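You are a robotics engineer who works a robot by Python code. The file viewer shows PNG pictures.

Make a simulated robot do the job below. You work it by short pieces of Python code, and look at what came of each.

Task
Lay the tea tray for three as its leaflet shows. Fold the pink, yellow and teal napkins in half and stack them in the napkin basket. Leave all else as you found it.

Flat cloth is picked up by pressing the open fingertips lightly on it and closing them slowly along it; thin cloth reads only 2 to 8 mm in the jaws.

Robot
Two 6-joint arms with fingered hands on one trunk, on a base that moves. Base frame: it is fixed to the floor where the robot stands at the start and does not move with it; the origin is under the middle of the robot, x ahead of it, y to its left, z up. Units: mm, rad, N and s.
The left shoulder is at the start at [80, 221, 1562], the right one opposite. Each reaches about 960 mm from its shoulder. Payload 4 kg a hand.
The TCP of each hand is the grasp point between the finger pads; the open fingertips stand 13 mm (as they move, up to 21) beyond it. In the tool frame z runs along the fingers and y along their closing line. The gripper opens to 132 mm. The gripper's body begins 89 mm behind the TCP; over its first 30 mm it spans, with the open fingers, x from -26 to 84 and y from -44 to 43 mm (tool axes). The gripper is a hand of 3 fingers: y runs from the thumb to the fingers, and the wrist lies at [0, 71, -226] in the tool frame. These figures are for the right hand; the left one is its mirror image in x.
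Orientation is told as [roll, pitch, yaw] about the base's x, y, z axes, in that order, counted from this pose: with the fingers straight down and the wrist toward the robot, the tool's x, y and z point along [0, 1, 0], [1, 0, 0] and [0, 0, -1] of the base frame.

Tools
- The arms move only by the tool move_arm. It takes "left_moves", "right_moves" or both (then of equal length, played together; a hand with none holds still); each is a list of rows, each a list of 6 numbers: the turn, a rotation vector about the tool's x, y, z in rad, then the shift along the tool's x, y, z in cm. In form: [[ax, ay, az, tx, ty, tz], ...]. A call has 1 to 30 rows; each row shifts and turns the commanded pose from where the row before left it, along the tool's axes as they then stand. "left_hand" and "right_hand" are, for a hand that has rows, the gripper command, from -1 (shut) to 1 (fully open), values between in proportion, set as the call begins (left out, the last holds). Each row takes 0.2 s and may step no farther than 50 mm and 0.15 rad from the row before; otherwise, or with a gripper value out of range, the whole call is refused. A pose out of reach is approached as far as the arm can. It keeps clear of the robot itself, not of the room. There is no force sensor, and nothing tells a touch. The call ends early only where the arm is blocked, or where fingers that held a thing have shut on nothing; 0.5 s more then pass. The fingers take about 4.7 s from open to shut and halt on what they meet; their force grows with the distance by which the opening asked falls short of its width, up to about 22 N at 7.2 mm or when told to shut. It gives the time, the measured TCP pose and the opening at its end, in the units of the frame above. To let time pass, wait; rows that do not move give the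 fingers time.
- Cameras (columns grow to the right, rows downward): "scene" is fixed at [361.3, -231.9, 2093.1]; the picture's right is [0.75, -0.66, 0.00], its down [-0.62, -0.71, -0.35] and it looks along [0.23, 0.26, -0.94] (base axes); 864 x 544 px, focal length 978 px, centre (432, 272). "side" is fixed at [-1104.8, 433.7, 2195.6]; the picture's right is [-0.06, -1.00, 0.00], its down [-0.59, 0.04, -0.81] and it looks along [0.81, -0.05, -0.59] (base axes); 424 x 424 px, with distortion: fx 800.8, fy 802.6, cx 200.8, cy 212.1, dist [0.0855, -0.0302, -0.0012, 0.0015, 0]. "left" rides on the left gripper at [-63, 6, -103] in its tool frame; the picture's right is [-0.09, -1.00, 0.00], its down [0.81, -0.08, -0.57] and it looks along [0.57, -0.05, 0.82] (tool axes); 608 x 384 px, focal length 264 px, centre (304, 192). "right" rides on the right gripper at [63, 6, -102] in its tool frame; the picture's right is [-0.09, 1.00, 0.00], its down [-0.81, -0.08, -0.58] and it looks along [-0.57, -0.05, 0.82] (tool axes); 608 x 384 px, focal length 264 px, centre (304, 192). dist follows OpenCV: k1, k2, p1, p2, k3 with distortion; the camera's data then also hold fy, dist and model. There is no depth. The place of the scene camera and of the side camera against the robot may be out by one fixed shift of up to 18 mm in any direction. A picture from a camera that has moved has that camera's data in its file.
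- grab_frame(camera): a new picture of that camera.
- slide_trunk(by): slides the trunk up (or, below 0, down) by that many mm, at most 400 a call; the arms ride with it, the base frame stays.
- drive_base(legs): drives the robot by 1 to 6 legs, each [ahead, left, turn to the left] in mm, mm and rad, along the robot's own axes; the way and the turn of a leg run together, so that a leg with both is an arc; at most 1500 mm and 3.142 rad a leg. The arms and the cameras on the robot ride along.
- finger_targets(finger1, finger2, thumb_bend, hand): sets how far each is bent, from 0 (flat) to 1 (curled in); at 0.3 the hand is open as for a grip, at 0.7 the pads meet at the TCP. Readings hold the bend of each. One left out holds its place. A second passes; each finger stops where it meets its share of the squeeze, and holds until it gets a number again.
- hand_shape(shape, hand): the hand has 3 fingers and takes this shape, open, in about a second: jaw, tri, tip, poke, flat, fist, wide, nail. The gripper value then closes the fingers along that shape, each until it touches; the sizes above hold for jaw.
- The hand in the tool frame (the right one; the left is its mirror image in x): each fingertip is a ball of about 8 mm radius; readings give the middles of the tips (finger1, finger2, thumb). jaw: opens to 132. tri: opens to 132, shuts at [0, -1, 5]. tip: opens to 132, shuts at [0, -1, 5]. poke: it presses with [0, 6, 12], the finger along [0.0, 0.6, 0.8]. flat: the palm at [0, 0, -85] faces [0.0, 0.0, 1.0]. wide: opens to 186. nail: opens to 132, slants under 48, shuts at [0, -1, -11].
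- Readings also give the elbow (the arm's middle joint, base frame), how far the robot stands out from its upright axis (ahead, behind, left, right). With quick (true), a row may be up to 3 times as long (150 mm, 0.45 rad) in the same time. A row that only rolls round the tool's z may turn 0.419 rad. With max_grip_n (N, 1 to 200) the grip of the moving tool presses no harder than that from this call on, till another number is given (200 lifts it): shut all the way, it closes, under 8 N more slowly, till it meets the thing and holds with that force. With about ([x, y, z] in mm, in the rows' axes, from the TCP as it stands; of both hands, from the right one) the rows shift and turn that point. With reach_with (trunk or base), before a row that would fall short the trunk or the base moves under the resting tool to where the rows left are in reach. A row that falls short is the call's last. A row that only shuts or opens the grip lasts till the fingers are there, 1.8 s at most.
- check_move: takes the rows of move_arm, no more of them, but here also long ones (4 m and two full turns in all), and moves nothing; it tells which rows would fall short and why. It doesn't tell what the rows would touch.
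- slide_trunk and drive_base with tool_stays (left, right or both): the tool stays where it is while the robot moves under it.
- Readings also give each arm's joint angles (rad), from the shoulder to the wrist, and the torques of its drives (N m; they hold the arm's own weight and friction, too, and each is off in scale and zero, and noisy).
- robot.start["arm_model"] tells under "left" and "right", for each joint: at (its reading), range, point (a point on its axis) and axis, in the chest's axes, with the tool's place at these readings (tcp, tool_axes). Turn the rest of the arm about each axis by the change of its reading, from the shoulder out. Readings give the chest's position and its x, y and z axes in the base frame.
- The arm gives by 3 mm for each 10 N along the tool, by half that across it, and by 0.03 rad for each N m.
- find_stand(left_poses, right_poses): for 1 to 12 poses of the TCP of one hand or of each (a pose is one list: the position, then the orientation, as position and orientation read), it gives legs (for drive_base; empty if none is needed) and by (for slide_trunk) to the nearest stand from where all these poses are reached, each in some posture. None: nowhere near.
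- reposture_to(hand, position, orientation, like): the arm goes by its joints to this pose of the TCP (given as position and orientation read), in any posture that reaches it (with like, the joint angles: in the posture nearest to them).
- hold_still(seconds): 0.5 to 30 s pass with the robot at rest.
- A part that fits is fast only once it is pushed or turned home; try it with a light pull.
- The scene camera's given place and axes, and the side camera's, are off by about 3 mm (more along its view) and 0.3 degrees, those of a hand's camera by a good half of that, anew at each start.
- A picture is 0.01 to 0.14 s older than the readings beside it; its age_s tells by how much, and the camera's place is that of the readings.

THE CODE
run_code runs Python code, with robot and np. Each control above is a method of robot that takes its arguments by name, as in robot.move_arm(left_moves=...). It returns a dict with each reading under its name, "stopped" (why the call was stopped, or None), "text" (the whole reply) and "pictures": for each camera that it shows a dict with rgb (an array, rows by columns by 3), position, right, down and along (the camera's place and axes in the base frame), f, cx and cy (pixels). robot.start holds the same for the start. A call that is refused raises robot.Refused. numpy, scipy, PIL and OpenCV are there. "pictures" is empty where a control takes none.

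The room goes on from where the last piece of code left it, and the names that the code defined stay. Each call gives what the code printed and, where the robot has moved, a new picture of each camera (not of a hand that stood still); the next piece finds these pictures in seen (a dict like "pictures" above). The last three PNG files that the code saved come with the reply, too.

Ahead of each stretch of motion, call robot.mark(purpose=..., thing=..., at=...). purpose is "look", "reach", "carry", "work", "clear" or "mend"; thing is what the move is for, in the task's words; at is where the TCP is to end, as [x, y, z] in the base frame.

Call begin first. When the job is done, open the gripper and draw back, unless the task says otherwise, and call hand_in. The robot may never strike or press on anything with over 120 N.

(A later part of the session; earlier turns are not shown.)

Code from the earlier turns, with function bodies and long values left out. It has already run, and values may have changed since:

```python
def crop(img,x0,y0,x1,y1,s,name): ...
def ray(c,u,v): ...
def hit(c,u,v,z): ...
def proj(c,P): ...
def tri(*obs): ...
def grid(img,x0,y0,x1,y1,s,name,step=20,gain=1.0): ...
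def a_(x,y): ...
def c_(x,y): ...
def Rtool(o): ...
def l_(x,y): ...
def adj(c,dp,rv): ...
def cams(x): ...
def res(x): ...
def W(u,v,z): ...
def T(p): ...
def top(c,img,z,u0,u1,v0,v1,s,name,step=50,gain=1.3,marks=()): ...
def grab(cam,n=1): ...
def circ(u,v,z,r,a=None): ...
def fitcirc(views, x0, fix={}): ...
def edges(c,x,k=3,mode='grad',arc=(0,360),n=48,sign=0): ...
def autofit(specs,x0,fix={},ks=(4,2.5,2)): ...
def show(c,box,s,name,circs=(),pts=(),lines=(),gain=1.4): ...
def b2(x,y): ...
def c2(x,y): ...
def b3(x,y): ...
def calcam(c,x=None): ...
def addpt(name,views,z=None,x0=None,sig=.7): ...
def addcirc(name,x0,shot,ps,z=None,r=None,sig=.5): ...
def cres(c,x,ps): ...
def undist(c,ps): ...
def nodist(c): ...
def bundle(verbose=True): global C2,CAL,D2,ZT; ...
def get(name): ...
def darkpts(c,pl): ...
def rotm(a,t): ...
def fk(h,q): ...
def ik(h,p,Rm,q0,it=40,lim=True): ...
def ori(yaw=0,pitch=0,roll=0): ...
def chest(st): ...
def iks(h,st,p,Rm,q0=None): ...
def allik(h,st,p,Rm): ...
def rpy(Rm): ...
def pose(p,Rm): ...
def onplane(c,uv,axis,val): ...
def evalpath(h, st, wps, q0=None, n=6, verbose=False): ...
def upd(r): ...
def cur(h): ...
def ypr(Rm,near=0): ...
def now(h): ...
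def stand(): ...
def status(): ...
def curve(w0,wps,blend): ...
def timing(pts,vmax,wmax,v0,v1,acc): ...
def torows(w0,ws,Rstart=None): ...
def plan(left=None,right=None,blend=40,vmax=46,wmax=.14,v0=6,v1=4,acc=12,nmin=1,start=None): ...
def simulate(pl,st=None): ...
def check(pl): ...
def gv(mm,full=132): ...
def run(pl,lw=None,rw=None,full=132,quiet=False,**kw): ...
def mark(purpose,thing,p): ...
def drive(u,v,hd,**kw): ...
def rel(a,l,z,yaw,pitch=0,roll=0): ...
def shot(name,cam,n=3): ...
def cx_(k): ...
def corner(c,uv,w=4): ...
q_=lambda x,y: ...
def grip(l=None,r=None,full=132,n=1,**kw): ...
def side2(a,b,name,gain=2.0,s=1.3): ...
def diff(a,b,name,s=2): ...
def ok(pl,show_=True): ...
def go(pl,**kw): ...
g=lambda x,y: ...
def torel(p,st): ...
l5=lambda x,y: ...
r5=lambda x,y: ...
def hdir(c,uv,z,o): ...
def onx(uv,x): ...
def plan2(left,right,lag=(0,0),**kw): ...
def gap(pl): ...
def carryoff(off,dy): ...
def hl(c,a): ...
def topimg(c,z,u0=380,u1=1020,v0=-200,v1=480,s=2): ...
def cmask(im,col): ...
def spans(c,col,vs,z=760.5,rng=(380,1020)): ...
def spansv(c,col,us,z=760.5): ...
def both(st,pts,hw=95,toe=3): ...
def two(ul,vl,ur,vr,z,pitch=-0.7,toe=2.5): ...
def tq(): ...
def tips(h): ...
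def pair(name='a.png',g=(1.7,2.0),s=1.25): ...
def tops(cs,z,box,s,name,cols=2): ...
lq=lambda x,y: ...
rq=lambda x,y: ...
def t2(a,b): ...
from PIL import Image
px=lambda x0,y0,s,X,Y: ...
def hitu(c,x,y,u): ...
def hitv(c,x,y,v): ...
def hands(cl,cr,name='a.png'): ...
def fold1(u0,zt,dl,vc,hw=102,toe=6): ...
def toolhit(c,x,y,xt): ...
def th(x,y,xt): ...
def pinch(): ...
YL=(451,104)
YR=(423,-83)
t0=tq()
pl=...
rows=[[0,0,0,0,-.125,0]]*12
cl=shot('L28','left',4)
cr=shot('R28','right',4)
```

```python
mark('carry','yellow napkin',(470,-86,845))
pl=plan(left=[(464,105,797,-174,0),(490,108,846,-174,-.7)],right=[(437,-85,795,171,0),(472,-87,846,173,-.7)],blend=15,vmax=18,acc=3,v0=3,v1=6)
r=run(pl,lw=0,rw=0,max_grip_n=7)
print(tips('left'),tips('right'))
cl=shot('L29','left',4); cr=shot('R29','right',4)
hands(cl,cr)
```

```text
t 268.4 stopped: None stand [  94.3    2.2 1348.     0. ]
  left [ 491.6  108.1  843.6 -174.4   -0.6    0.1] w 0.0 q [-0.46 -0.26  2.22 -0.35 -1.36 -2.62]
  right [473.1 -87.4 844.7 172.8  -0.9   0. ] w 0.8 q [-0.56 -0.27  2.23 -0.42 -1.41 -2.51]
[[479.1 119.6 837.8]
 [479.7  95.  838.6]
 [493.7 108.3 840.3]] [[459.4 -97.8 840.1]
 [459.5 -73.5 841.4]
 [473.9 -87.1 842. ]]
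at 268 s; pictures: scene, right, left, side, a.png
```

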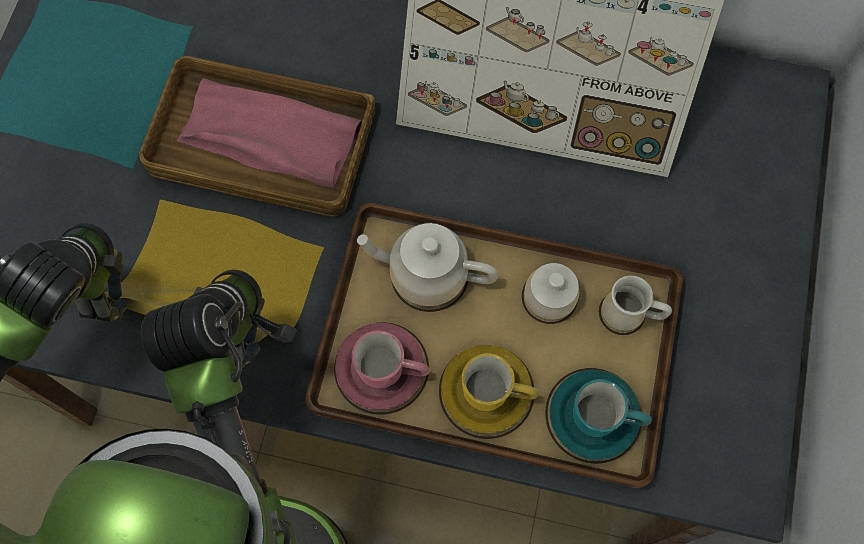

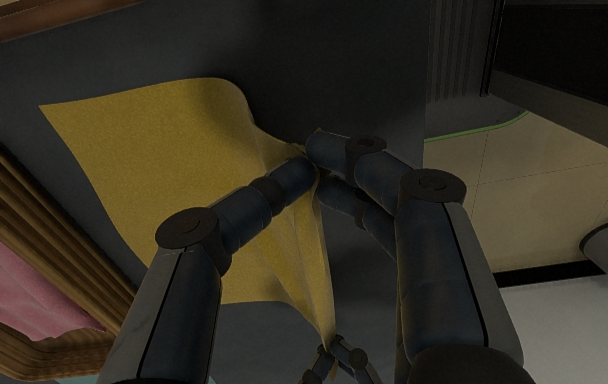

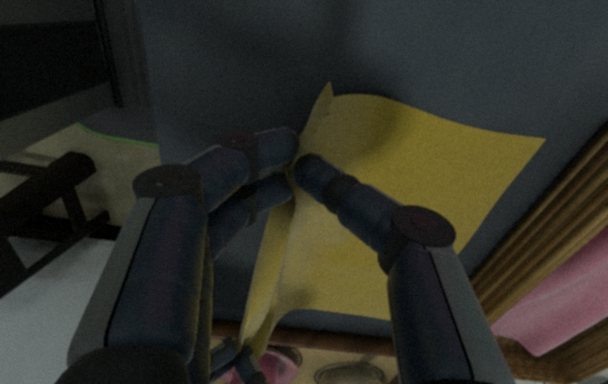

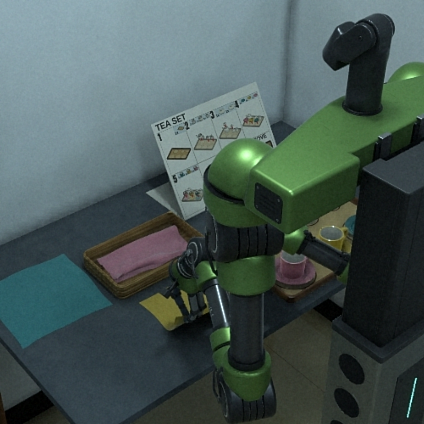

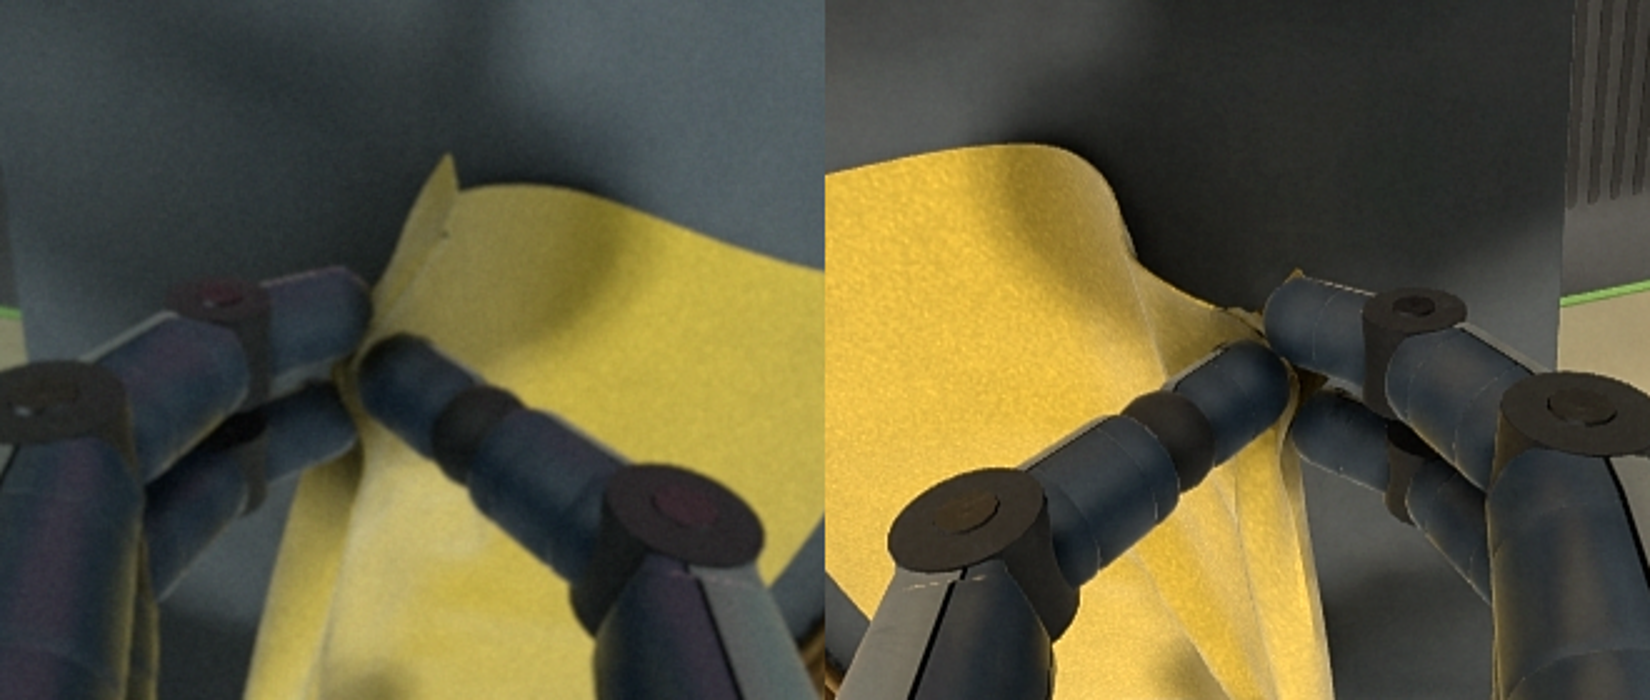

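```python
pl=plan(left=[(640,100,1005,-174,-.7),(690,96,1085,-174,-.7),(742,94,1085,-174,-.7)],right=[(632,-98,1005,174,-.7),(690,-103,1085,174,-.7),(742,-105,1085,174,-.7)],blend=[50,35],vmax=32,acc=4,v0=6,v1=2)
simulate(pl);print([(round(a[0]),round(a[2])) for a in pl['right']['ws']])
mark('carry','yellow napkin',(742,-105,1085))
go(pl)
cl=shot('L30','left',2); cr=shot('R30','right',2); cs=shot('C30','scene',2); cd=shot('D30','side',2)
hands(cl,cr)
show(cs,(60,0,420,260),3,'b.png',gain=1.4)
show(cd,(80,140,230,310),6,'c.png',gain=1.6)
```

```text
left 18 rows; margins [0.36, 0.35, 0.33, 0.3, 0.27, 0.24, 0.21, 0.18, 0.16, 0.14, 0.12, 0.11, 0.1, 0.1, 0.1, 0.1, 0.11, 0.11] max dq 0.08 q end [-0.27  0.67  1.75 -0.24 -1.76 -2.9 ]
right 18 rows; margins [0.34, 0.34, 0.34, 0.34, 0.32, 0.28, 0.24, 0.2, 0.17, 0.14, 0.12, 0.1, 0.09, 0.08, 0.08, 0.08, 0.09, 0.09] max dq 0.08 q end [-0.24  0.66  1.76 -0.22 -1.77 -2.92]
[(479, 850), (487, 859), (498, 870), (512, 884), (528, 900), (548, 920), (569, 942), (591, 964), (613, 987), (634, 1011), (653, 1035), (669, 1057), (686, 1073), (703, 1082), (719, 1085), (730, 1085), (738, 1085), (742, 1085)]
t 272.6 stopped: None stand [  94.4    2.3 1348.     0. ]
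  left [ 742.1   94.8 1085.6 -173.9   -0.6    0. ] w 0.0 q [-0.27  0.66  1.78 -0.24 -1.78 -2.9 ]
  right [ 741.1 -104.7 1085.9  173.8   -0.4   -0.2] w 0.8 q [-0.25  0.65  1.8  -0.23 -1.79 -2.92]
at 273 s; pictures: scene, right, left, side, a.png, b.png, c.png
```

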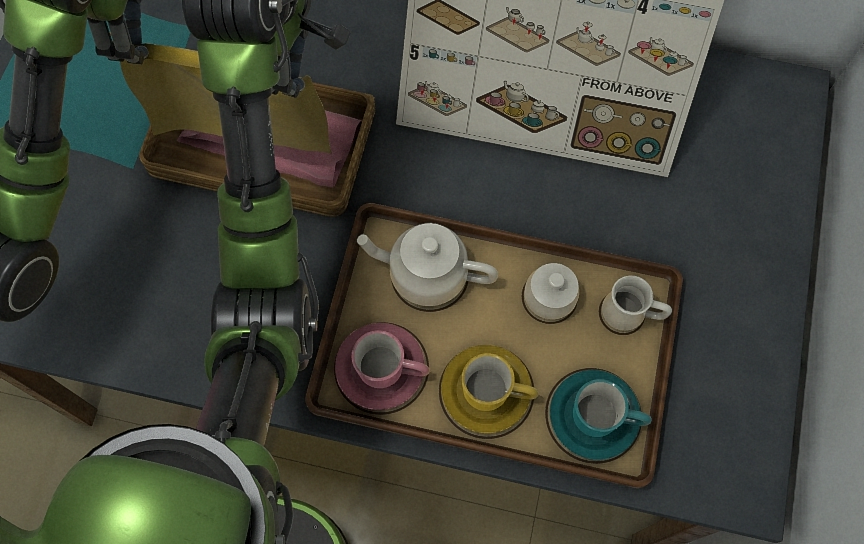

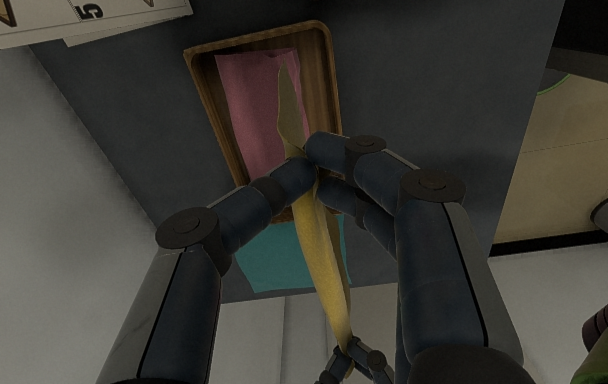

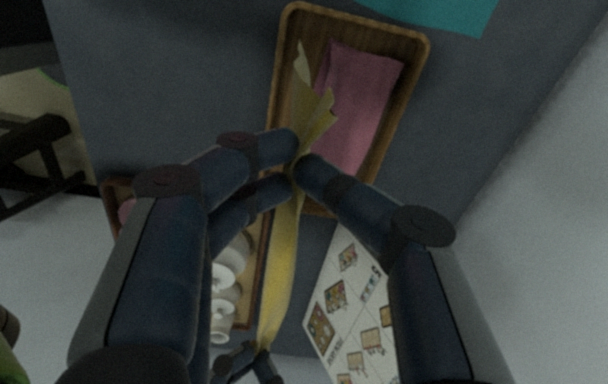

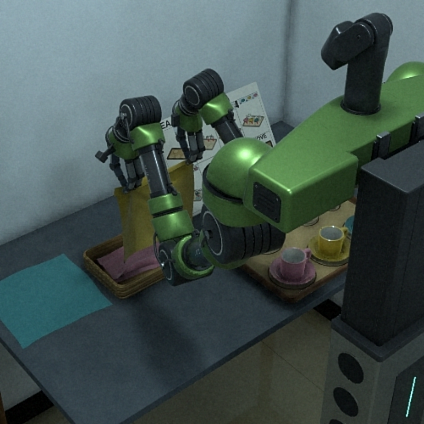

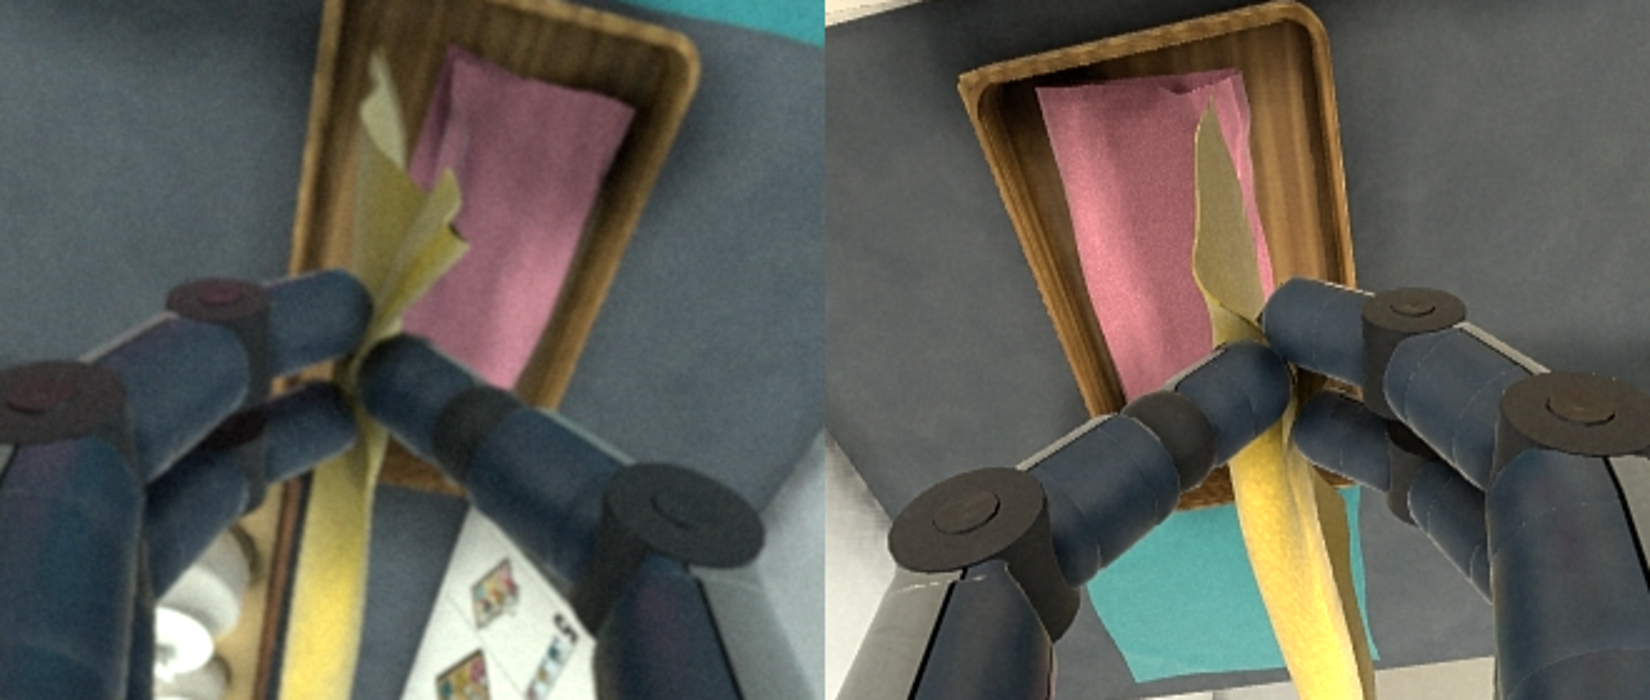

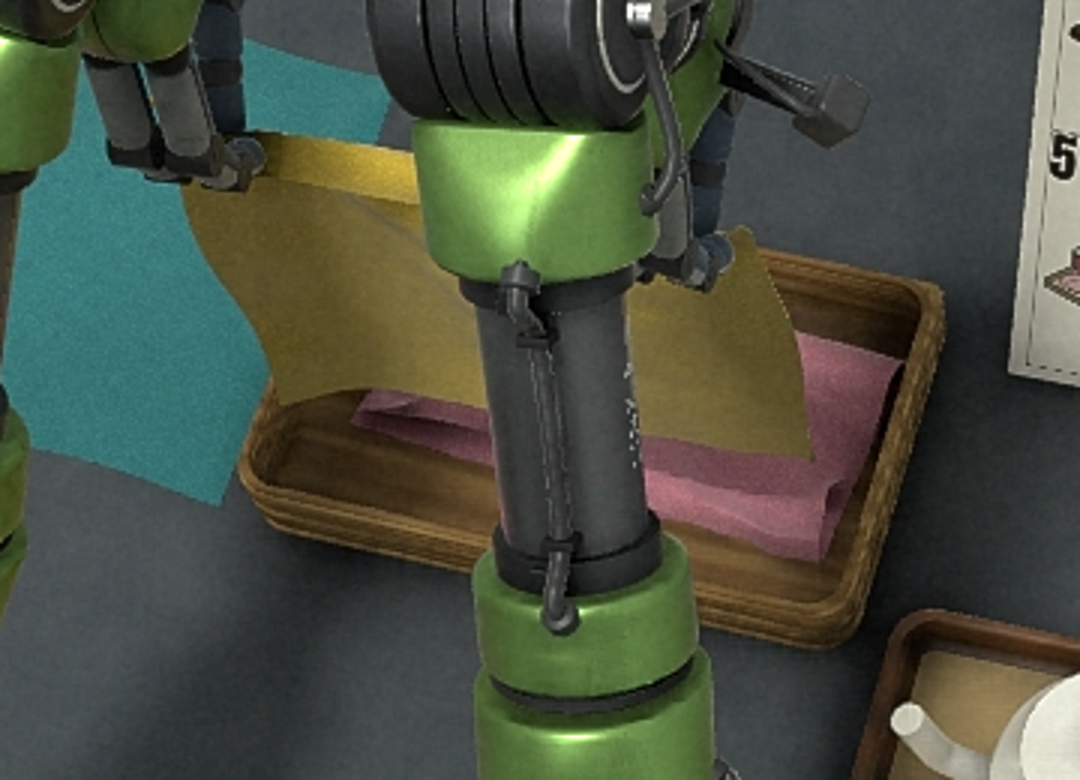

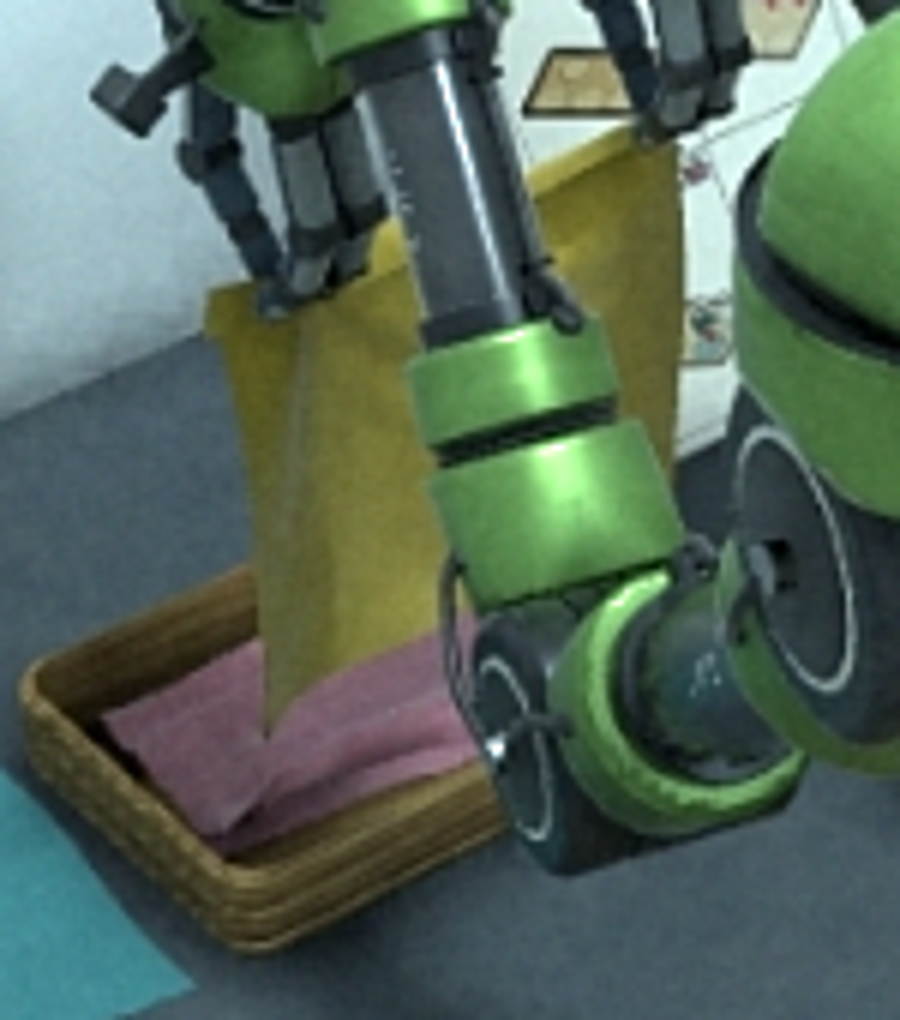

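```python
hl=lambda X,Y:(150+X/2.5-.5,20+Y/2.5-.5); hr=lambda X,Y:(130+(X-825)/2.5-.5,20+Y/2.5-.5)
p,e=tri((cs,*px(60,0,3,812,460)),(cr,*hr(1212,92)));print('R low',T(p).round(),e)
p,e=tri((cs,*px(60,0,3,281,407)),(cl,*hl(374,50)),(cd,*px(80,140,6,267,742)));print('L low',T(p).round(),e)
p,e=tri((cl,*hl(450,168)),(cd,*px(80,140,6,207,333)));print('L top corner',T(p).round(),e)
print(tips('left'),tips('right'))
```

```text
R low [ 755. -127.  858.] [0.8, 0.8]
L low [726. 126. 858.] [0.6, 1.2, 1.1]
L top corner [ 745.  129. 1065.] [1.6, 1.6]
[[ 729.5  106.2 1079.8]
 [ 730.3   81.6 1080.6]
 [ 744.2   95.  1082.3]] [[ 729.1 -115.6 1080.3]
 [ 727.3  -91.  1082.5]
 [ 741.9 -104.4 1083.2]]
at 273 s; pictures: none, as the robot has not moved
```

```python
PL=[(752,1000),(797,966),(873,884)];PR=[(732,1001),(781,968),(864,884)]
pl=plan(left=[(u,97,z,-174,-.7) for u,z in PL],right=[(u,-102,z,174,-.7) for u,z in PR],blend=[12,30],vmax=22,acc=5,v0=5,v1=4)
mark('work','yellow napkin',(864,-102,884))
go(pl)
cl=shot('L31','left',3); cr=shot('R31','right',3); cs=shot('C31','scene',3); cd=shot('D31','side',3)
tops([(cl,1.6),(cr,2.0),(cs,1.5),(cd,1.6)],772,(680,920,-180,190),2,'a.png')
```

```text
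t 277.7 stopped: None stand [  94.4    2.3 1348.     0. ]
  left [ 872.3   97.2  883.1 -173.9   -0.6    0. ] w 0.0 q [-0.21  0.78  0.91 -0.23 -1.04 -2.78]
  right [ 864.1 -101.1  884.4  174.2   -0.7    0.2] w 0.8 q [-0.2   0.74  0.98 -0.22 -1.07 -2.8 ]
at 278 s; pictures: scene, right, left, side, a.png
```

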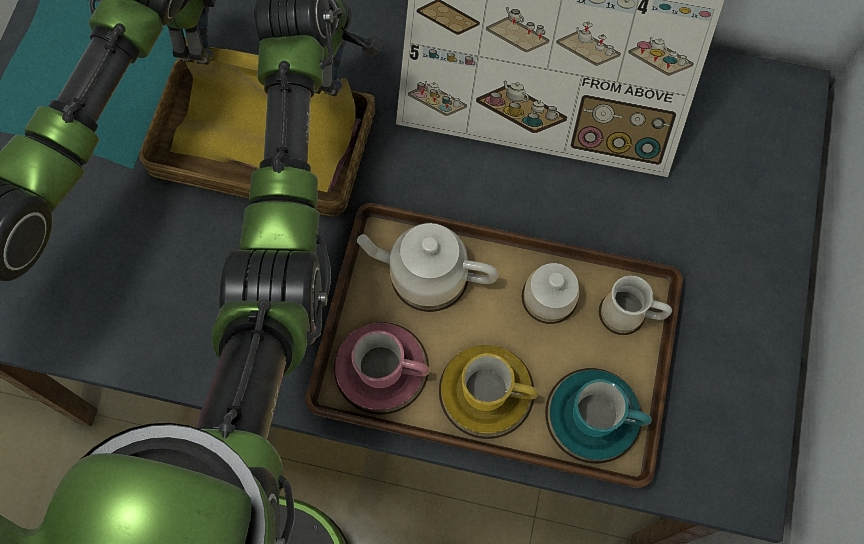

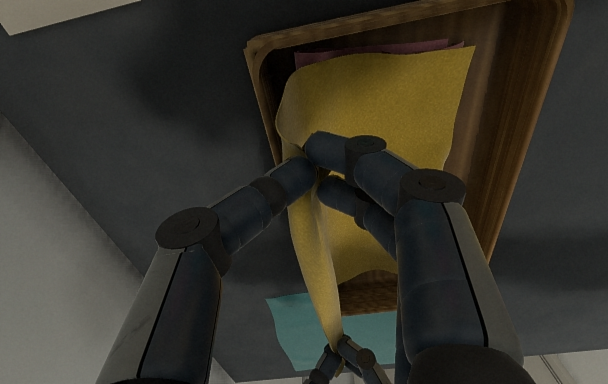

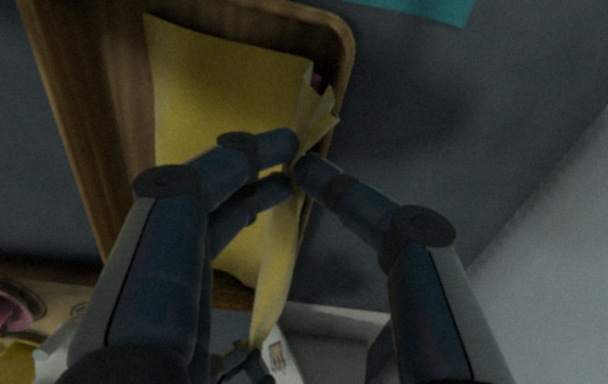

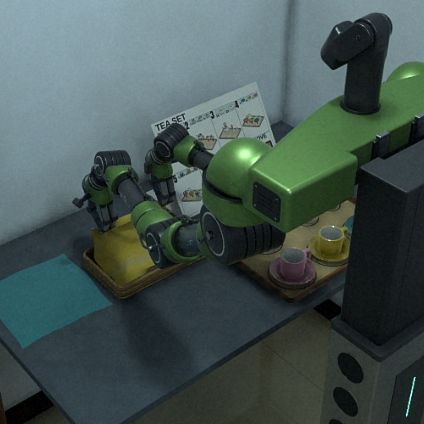

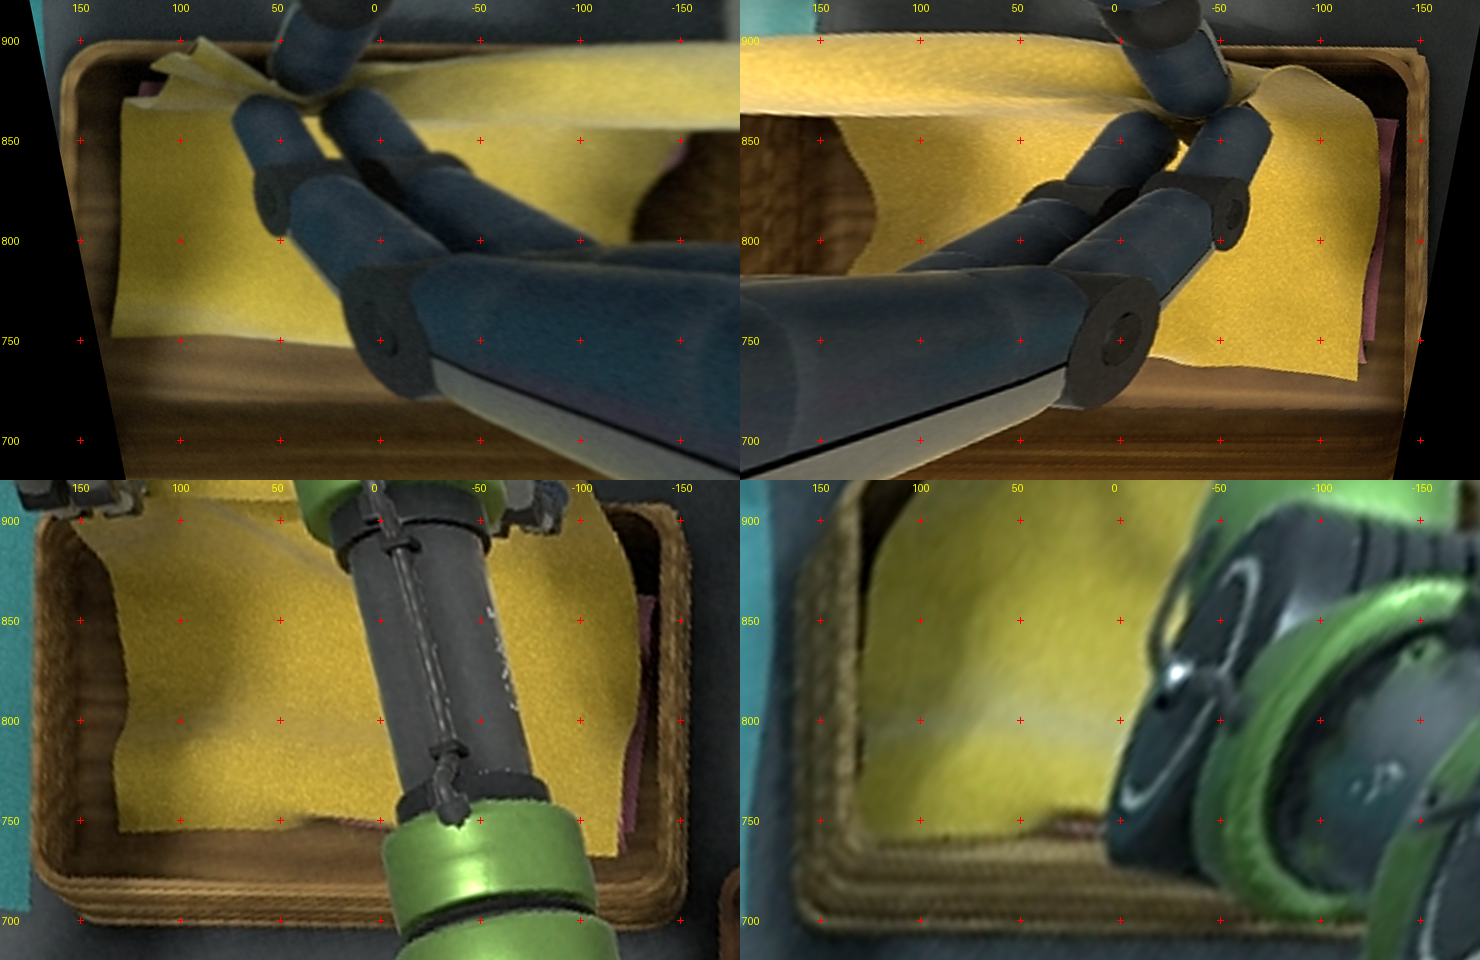

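```python
PL=[(839,852),(806,825),(784,808)];PR=[(824,850),(790,822),(768,804)]
pl=plan(left=[(u,98.5,z,-174,-.7) for u,z in PL],right=[(u,-100.5,z,174,-.7) for u,z in PR],blend=20,vmax=20,acc=5,v0=5,v1=3)
mark('work','yellow napkin',(768,-100.5,804))
go(pl)
cl=shot('L32','left',3); cr=shot('R32','right',3); cs=shot('C32','scene',3); cd=shot('D32','side',3)
tops([(cl,1.6),(cr,2.0),(cs,1.5),(cd,1.6)],775,(680,920,-180,190),2,'a.png')
hands(cl,cr,'b.png')
```

```text
t 280.0 stopped: None stand [  94.4    2.3 1348.     0. ]
  left [ 783.7   98.2  808.4 -173.9   -0.6    0. ] w 0.0 q [-0.24  0.47  1.22 -0.26 -1.05 -2.74]
  right [ 767.  -100.4  804.3  174.1   -0.7    0.2] w 0.8 q [-0.24  0.42  1.29 -0.24 -1.07 -2.75]
at 280 s; pictures: scene, right, left, side, a.png, b.png
```

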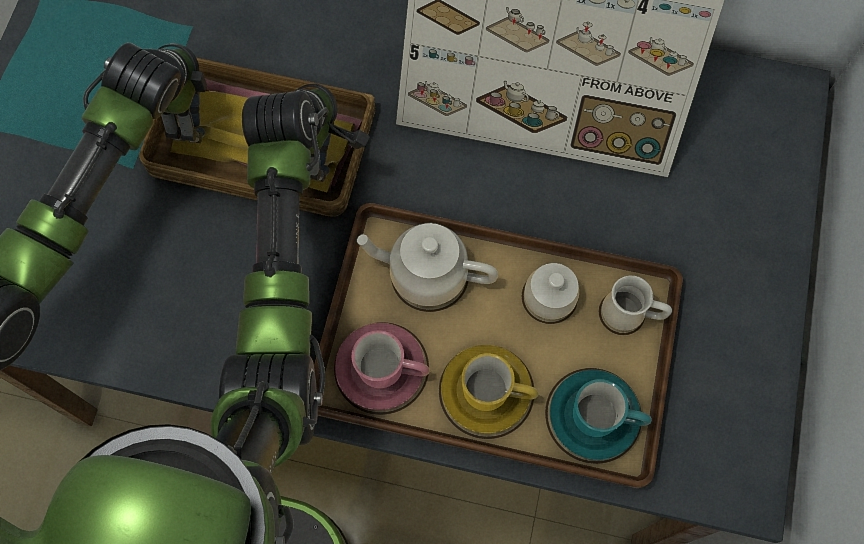

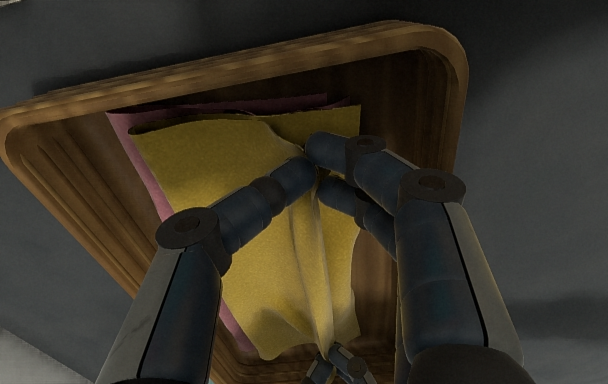

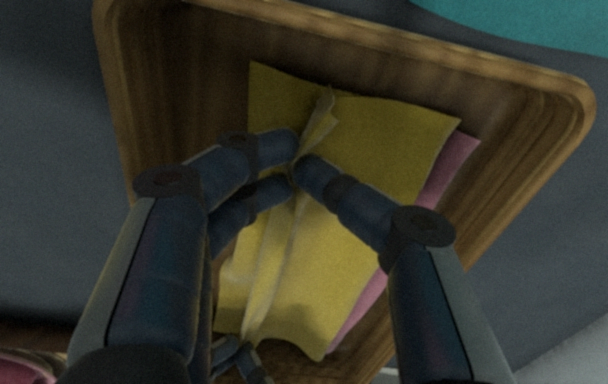

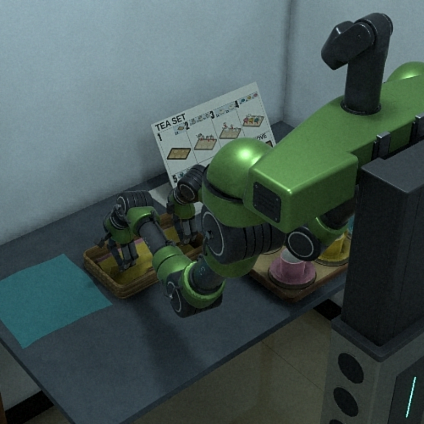

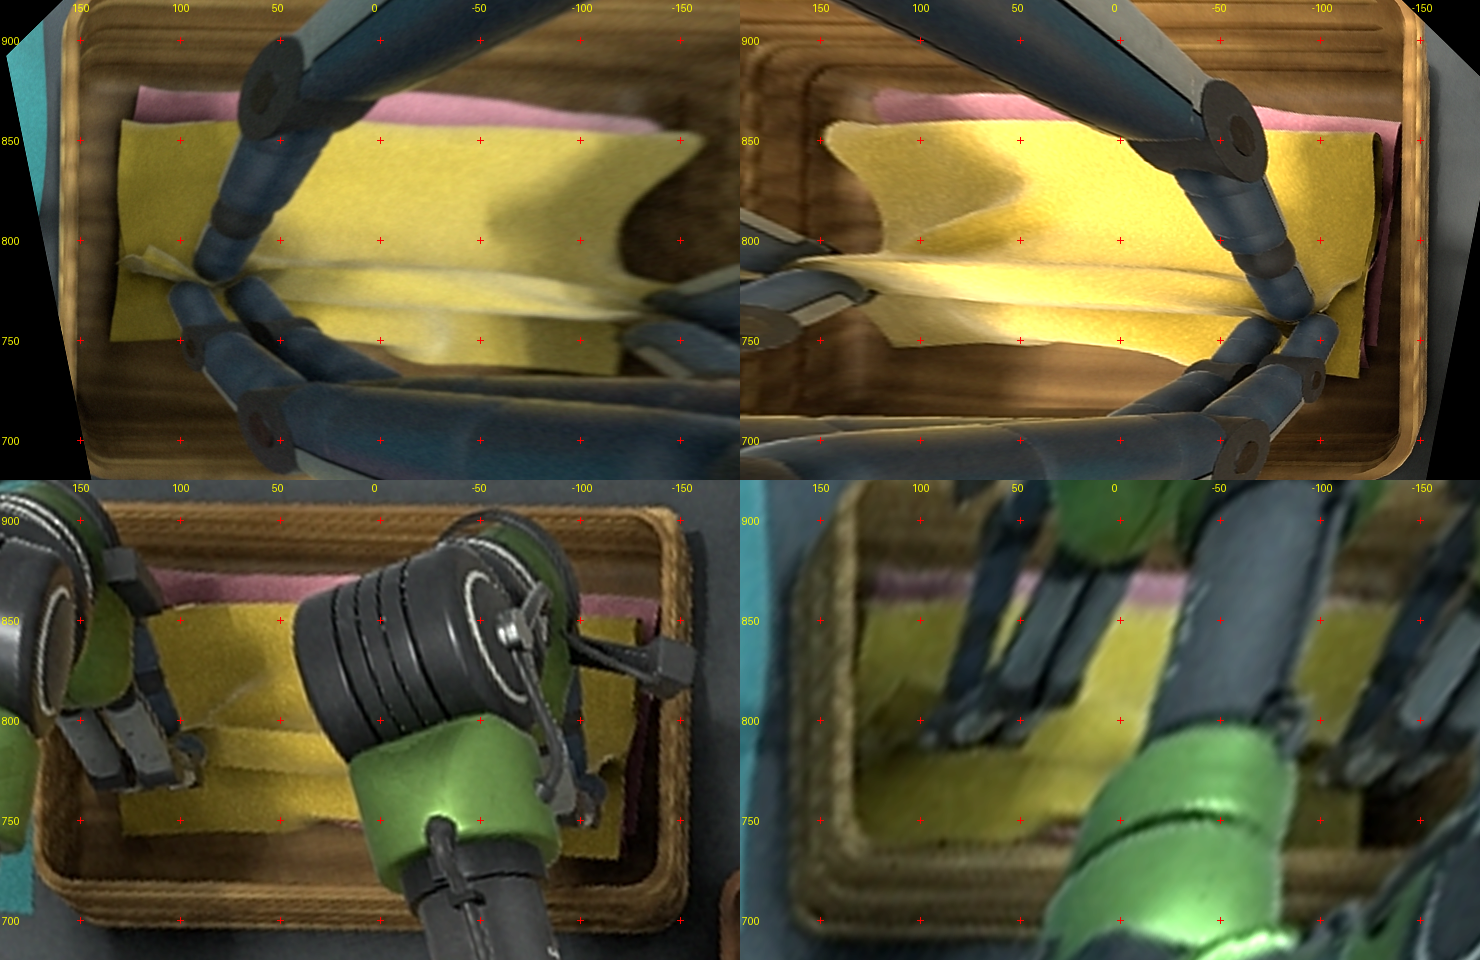

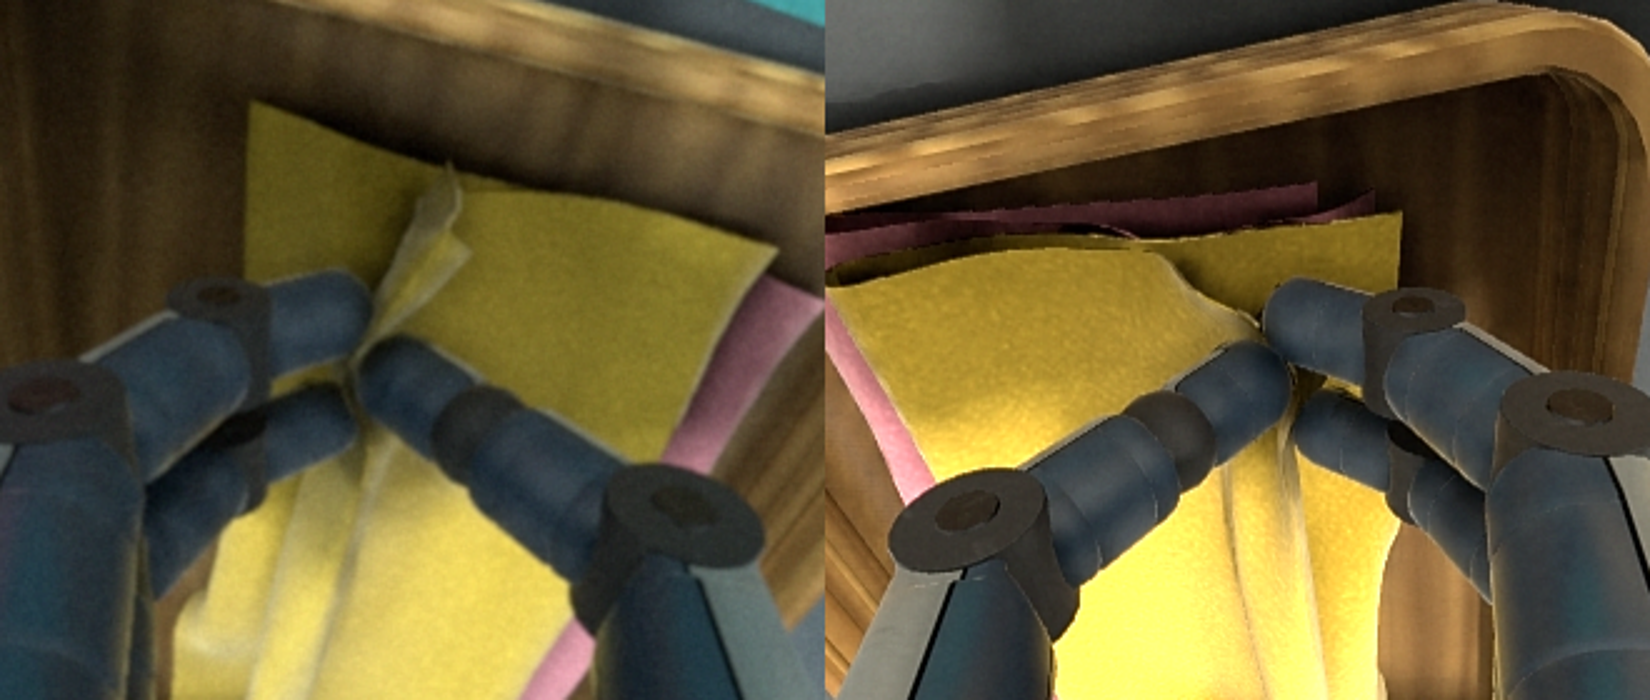

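```python
mark('clear','yellow napkin',(727,-97,845))
grip(l=36,r=36,max_grip_n=200)
S_=(97,309,1348,0);TL=(738,408.5);TR=(729.5,209.5)
eL=rel(*torel((*TL,848,-174),S_))[:4]+(.8,);eR=rel(*torel((*TR,848,174),S_))[:4]+(.9,)
pl=plan(left=[(782,98.5,850,-174,0),eL],right=[(766,-100,848,174,0),eR],blend=22,vmax=26,acc=8,v0=6,v1=4)
go(pl)
cl=shot('L33','left',3); cr=shot('R33','right',3); cs=shot('C33','scene',3); cd=shot('D33','side',3)
tops([(cl,1.4),(cr,1.7),(cs,1.5),(cd,1.6)],775,(680,920,-180,190),2,'a.png')
Image.fromarray(np.clip(np.hstack([cl['rgb']*1.4,cr['rgb']*1.7]),0,255).astype(np.uint8)).resize((1824,576),Image.BICUBIC).save('b.png')
```

```text
t 281.2 stopped: None stand [  94.4    2.3 1348.     0. ]
  left [ 783.4   98.8  808.4 -173.9   -0.6    0.1] w 37.0 q [-0.24  0.47  1.22 -0.26 -1.05 -2.74]
  right [ 767.1 -100.6  804.5  174.2   -0.7    0.2] w 34.8 q [-0.24  0.42  1.29 -0.24 -1.07 -2.75]
t 282.9 stopped: None stand [  94.4    2.3 1348.1    0. ]
  left [ 735.6  102.   848.1 -173.9    0.6   -0.1] w 37.0 q [-0.26  0.34  1.54 -0.25 -1.21 -2.77]
  right [727.4 -96.  848.3 174.1   0.5  -0.1] w 35.1 q [-0.27  0.32  1.57 -0.26 -1.22 -2.76]
at 283 s; pictures: scene, right, left, side, a.png, b.png
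```

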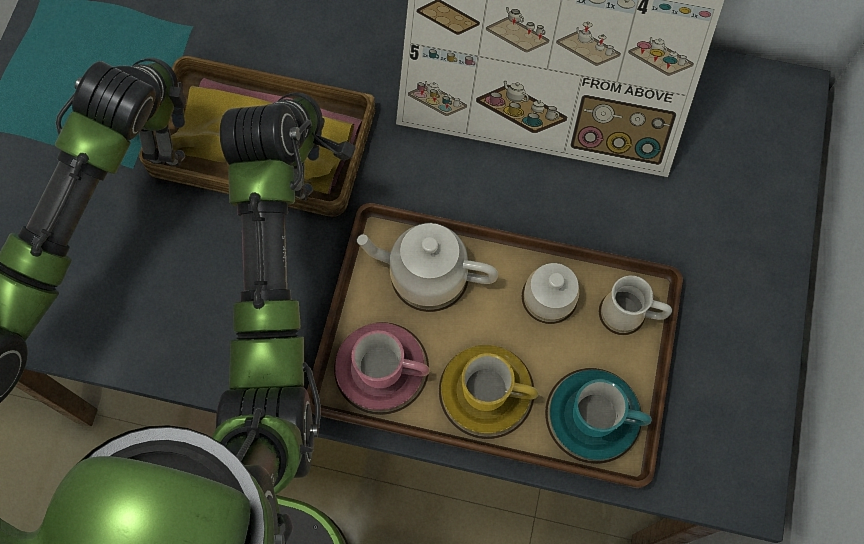

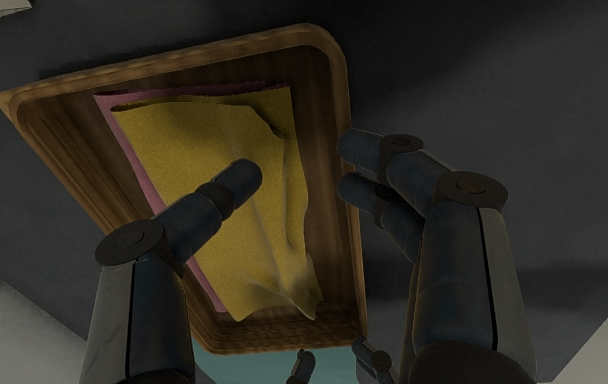

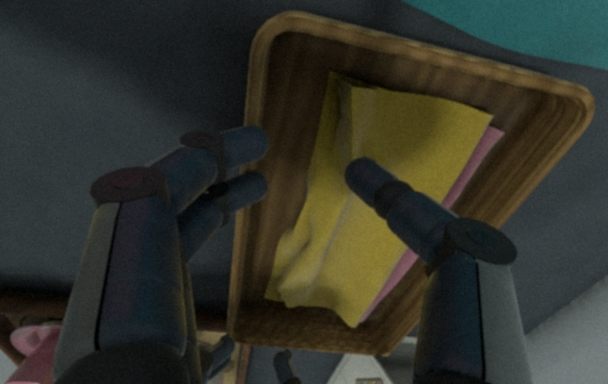

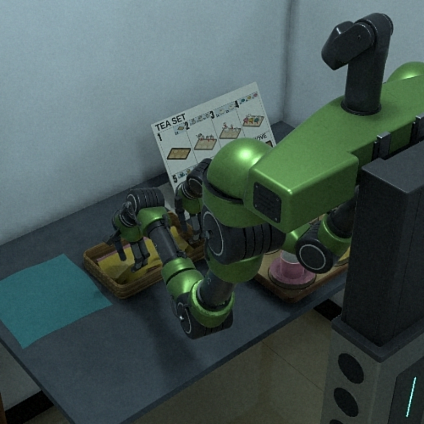

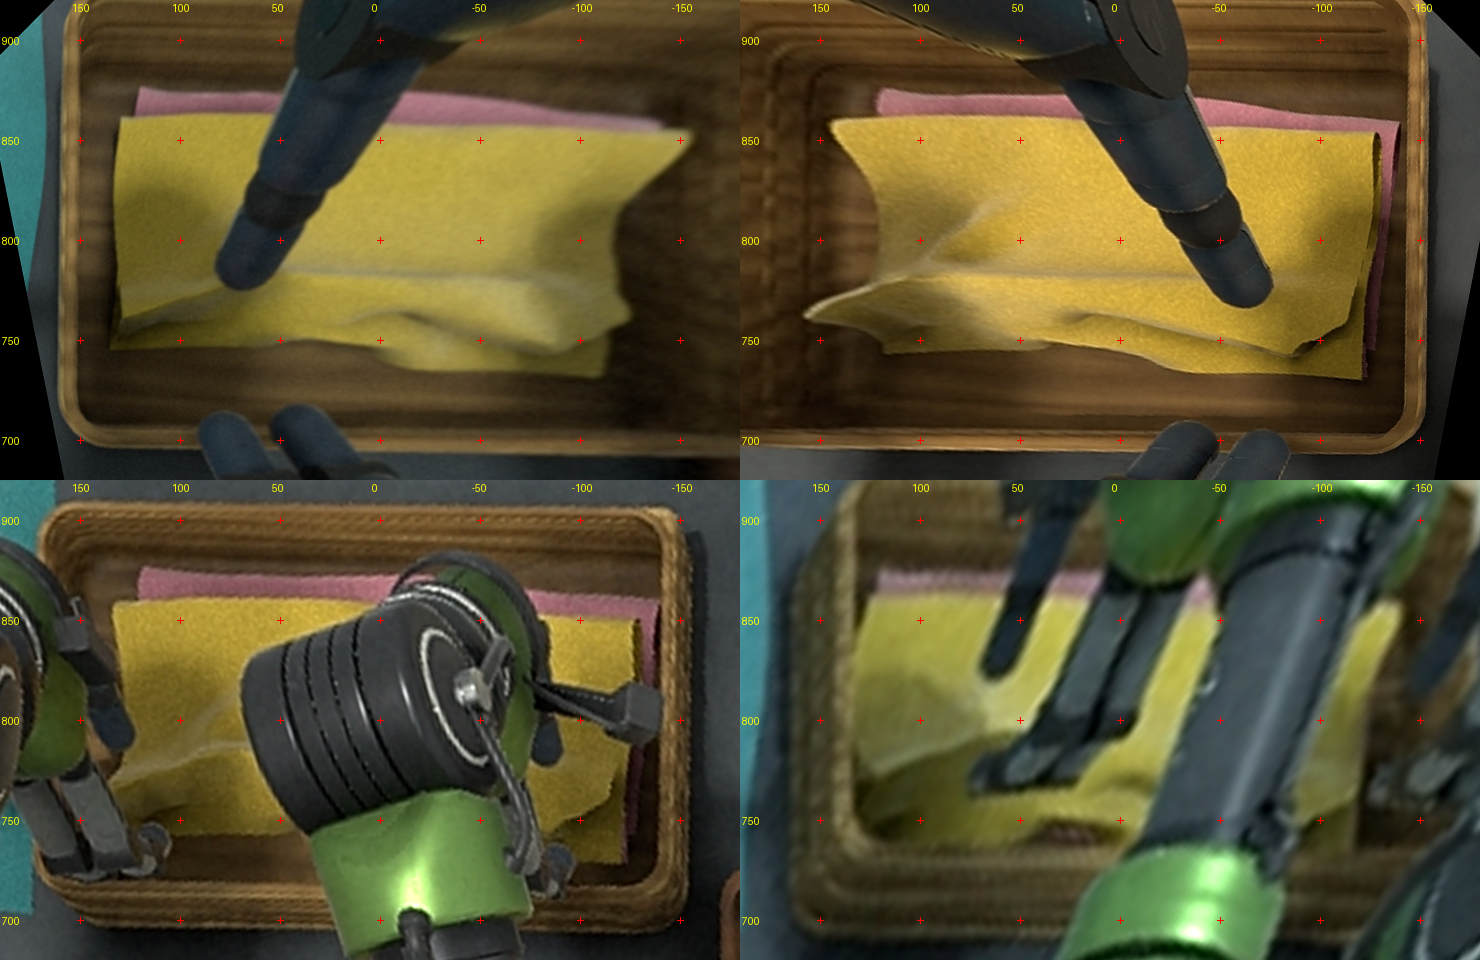

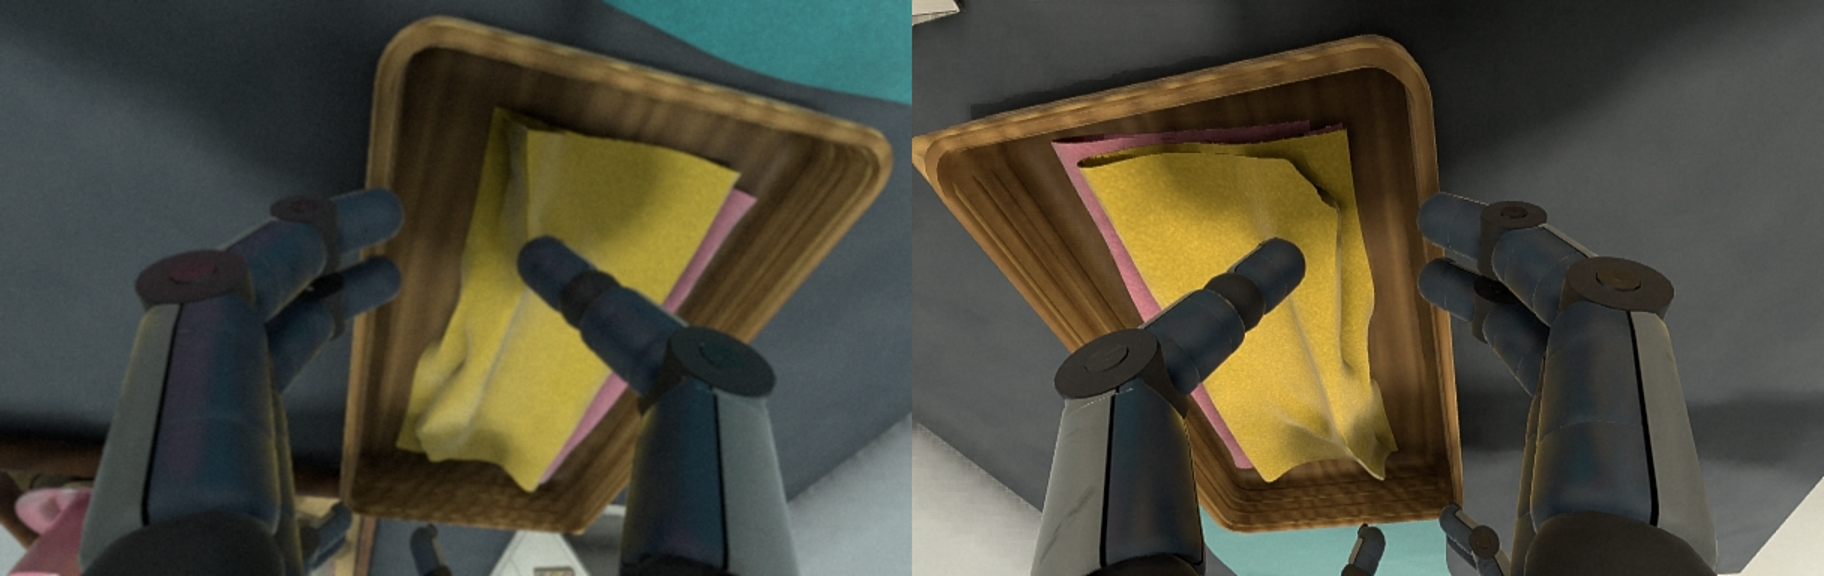

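```python
mark('reach','teal napkin',(*TR,774))
drive(97,309,0)
cl=shot('L34','left',3); cr=shot('R34','right',3); cs=shot('C34','scene',4); cd=shot('D34','side',3)
tops([(cl,1.6),(cr,2.0)],762,(660,840,140,480),2.4,'a.png')
show(cs,(130,45,390,225),4.5,'b.png',gain=1.4)
print(tips('left'),tips('right'))
```

```text
[2.7481429524587737, 306.72630749742007, -0.0006814692820413805]
t 285.5 stopped: None stand [ 101.8  307.6 1348.    -0.3]
  left [ 738.   408.6  848.3 -173.9    0.5   -0.2] w 37.0 q [-0.26  0.34  1.55 -0.25 -1.21 -2.77]
  right [729.7 210.3 848.3 174.1   1.1  -0.2] w 35.1 q [-0.27  0.31  1.57 -0.26 -1.22 -2.76]
[[710.8 417.2 842.7]
 [713.5 394.3 843.6]
 [765.3 411.  844.3]] [[702.5 201.4 843.1]
 [705.2 224.6 842.7]
 [755.9 207.1 844.1]]
at 285 s; pictures: scene, right, left, side, a.png, b.png
```

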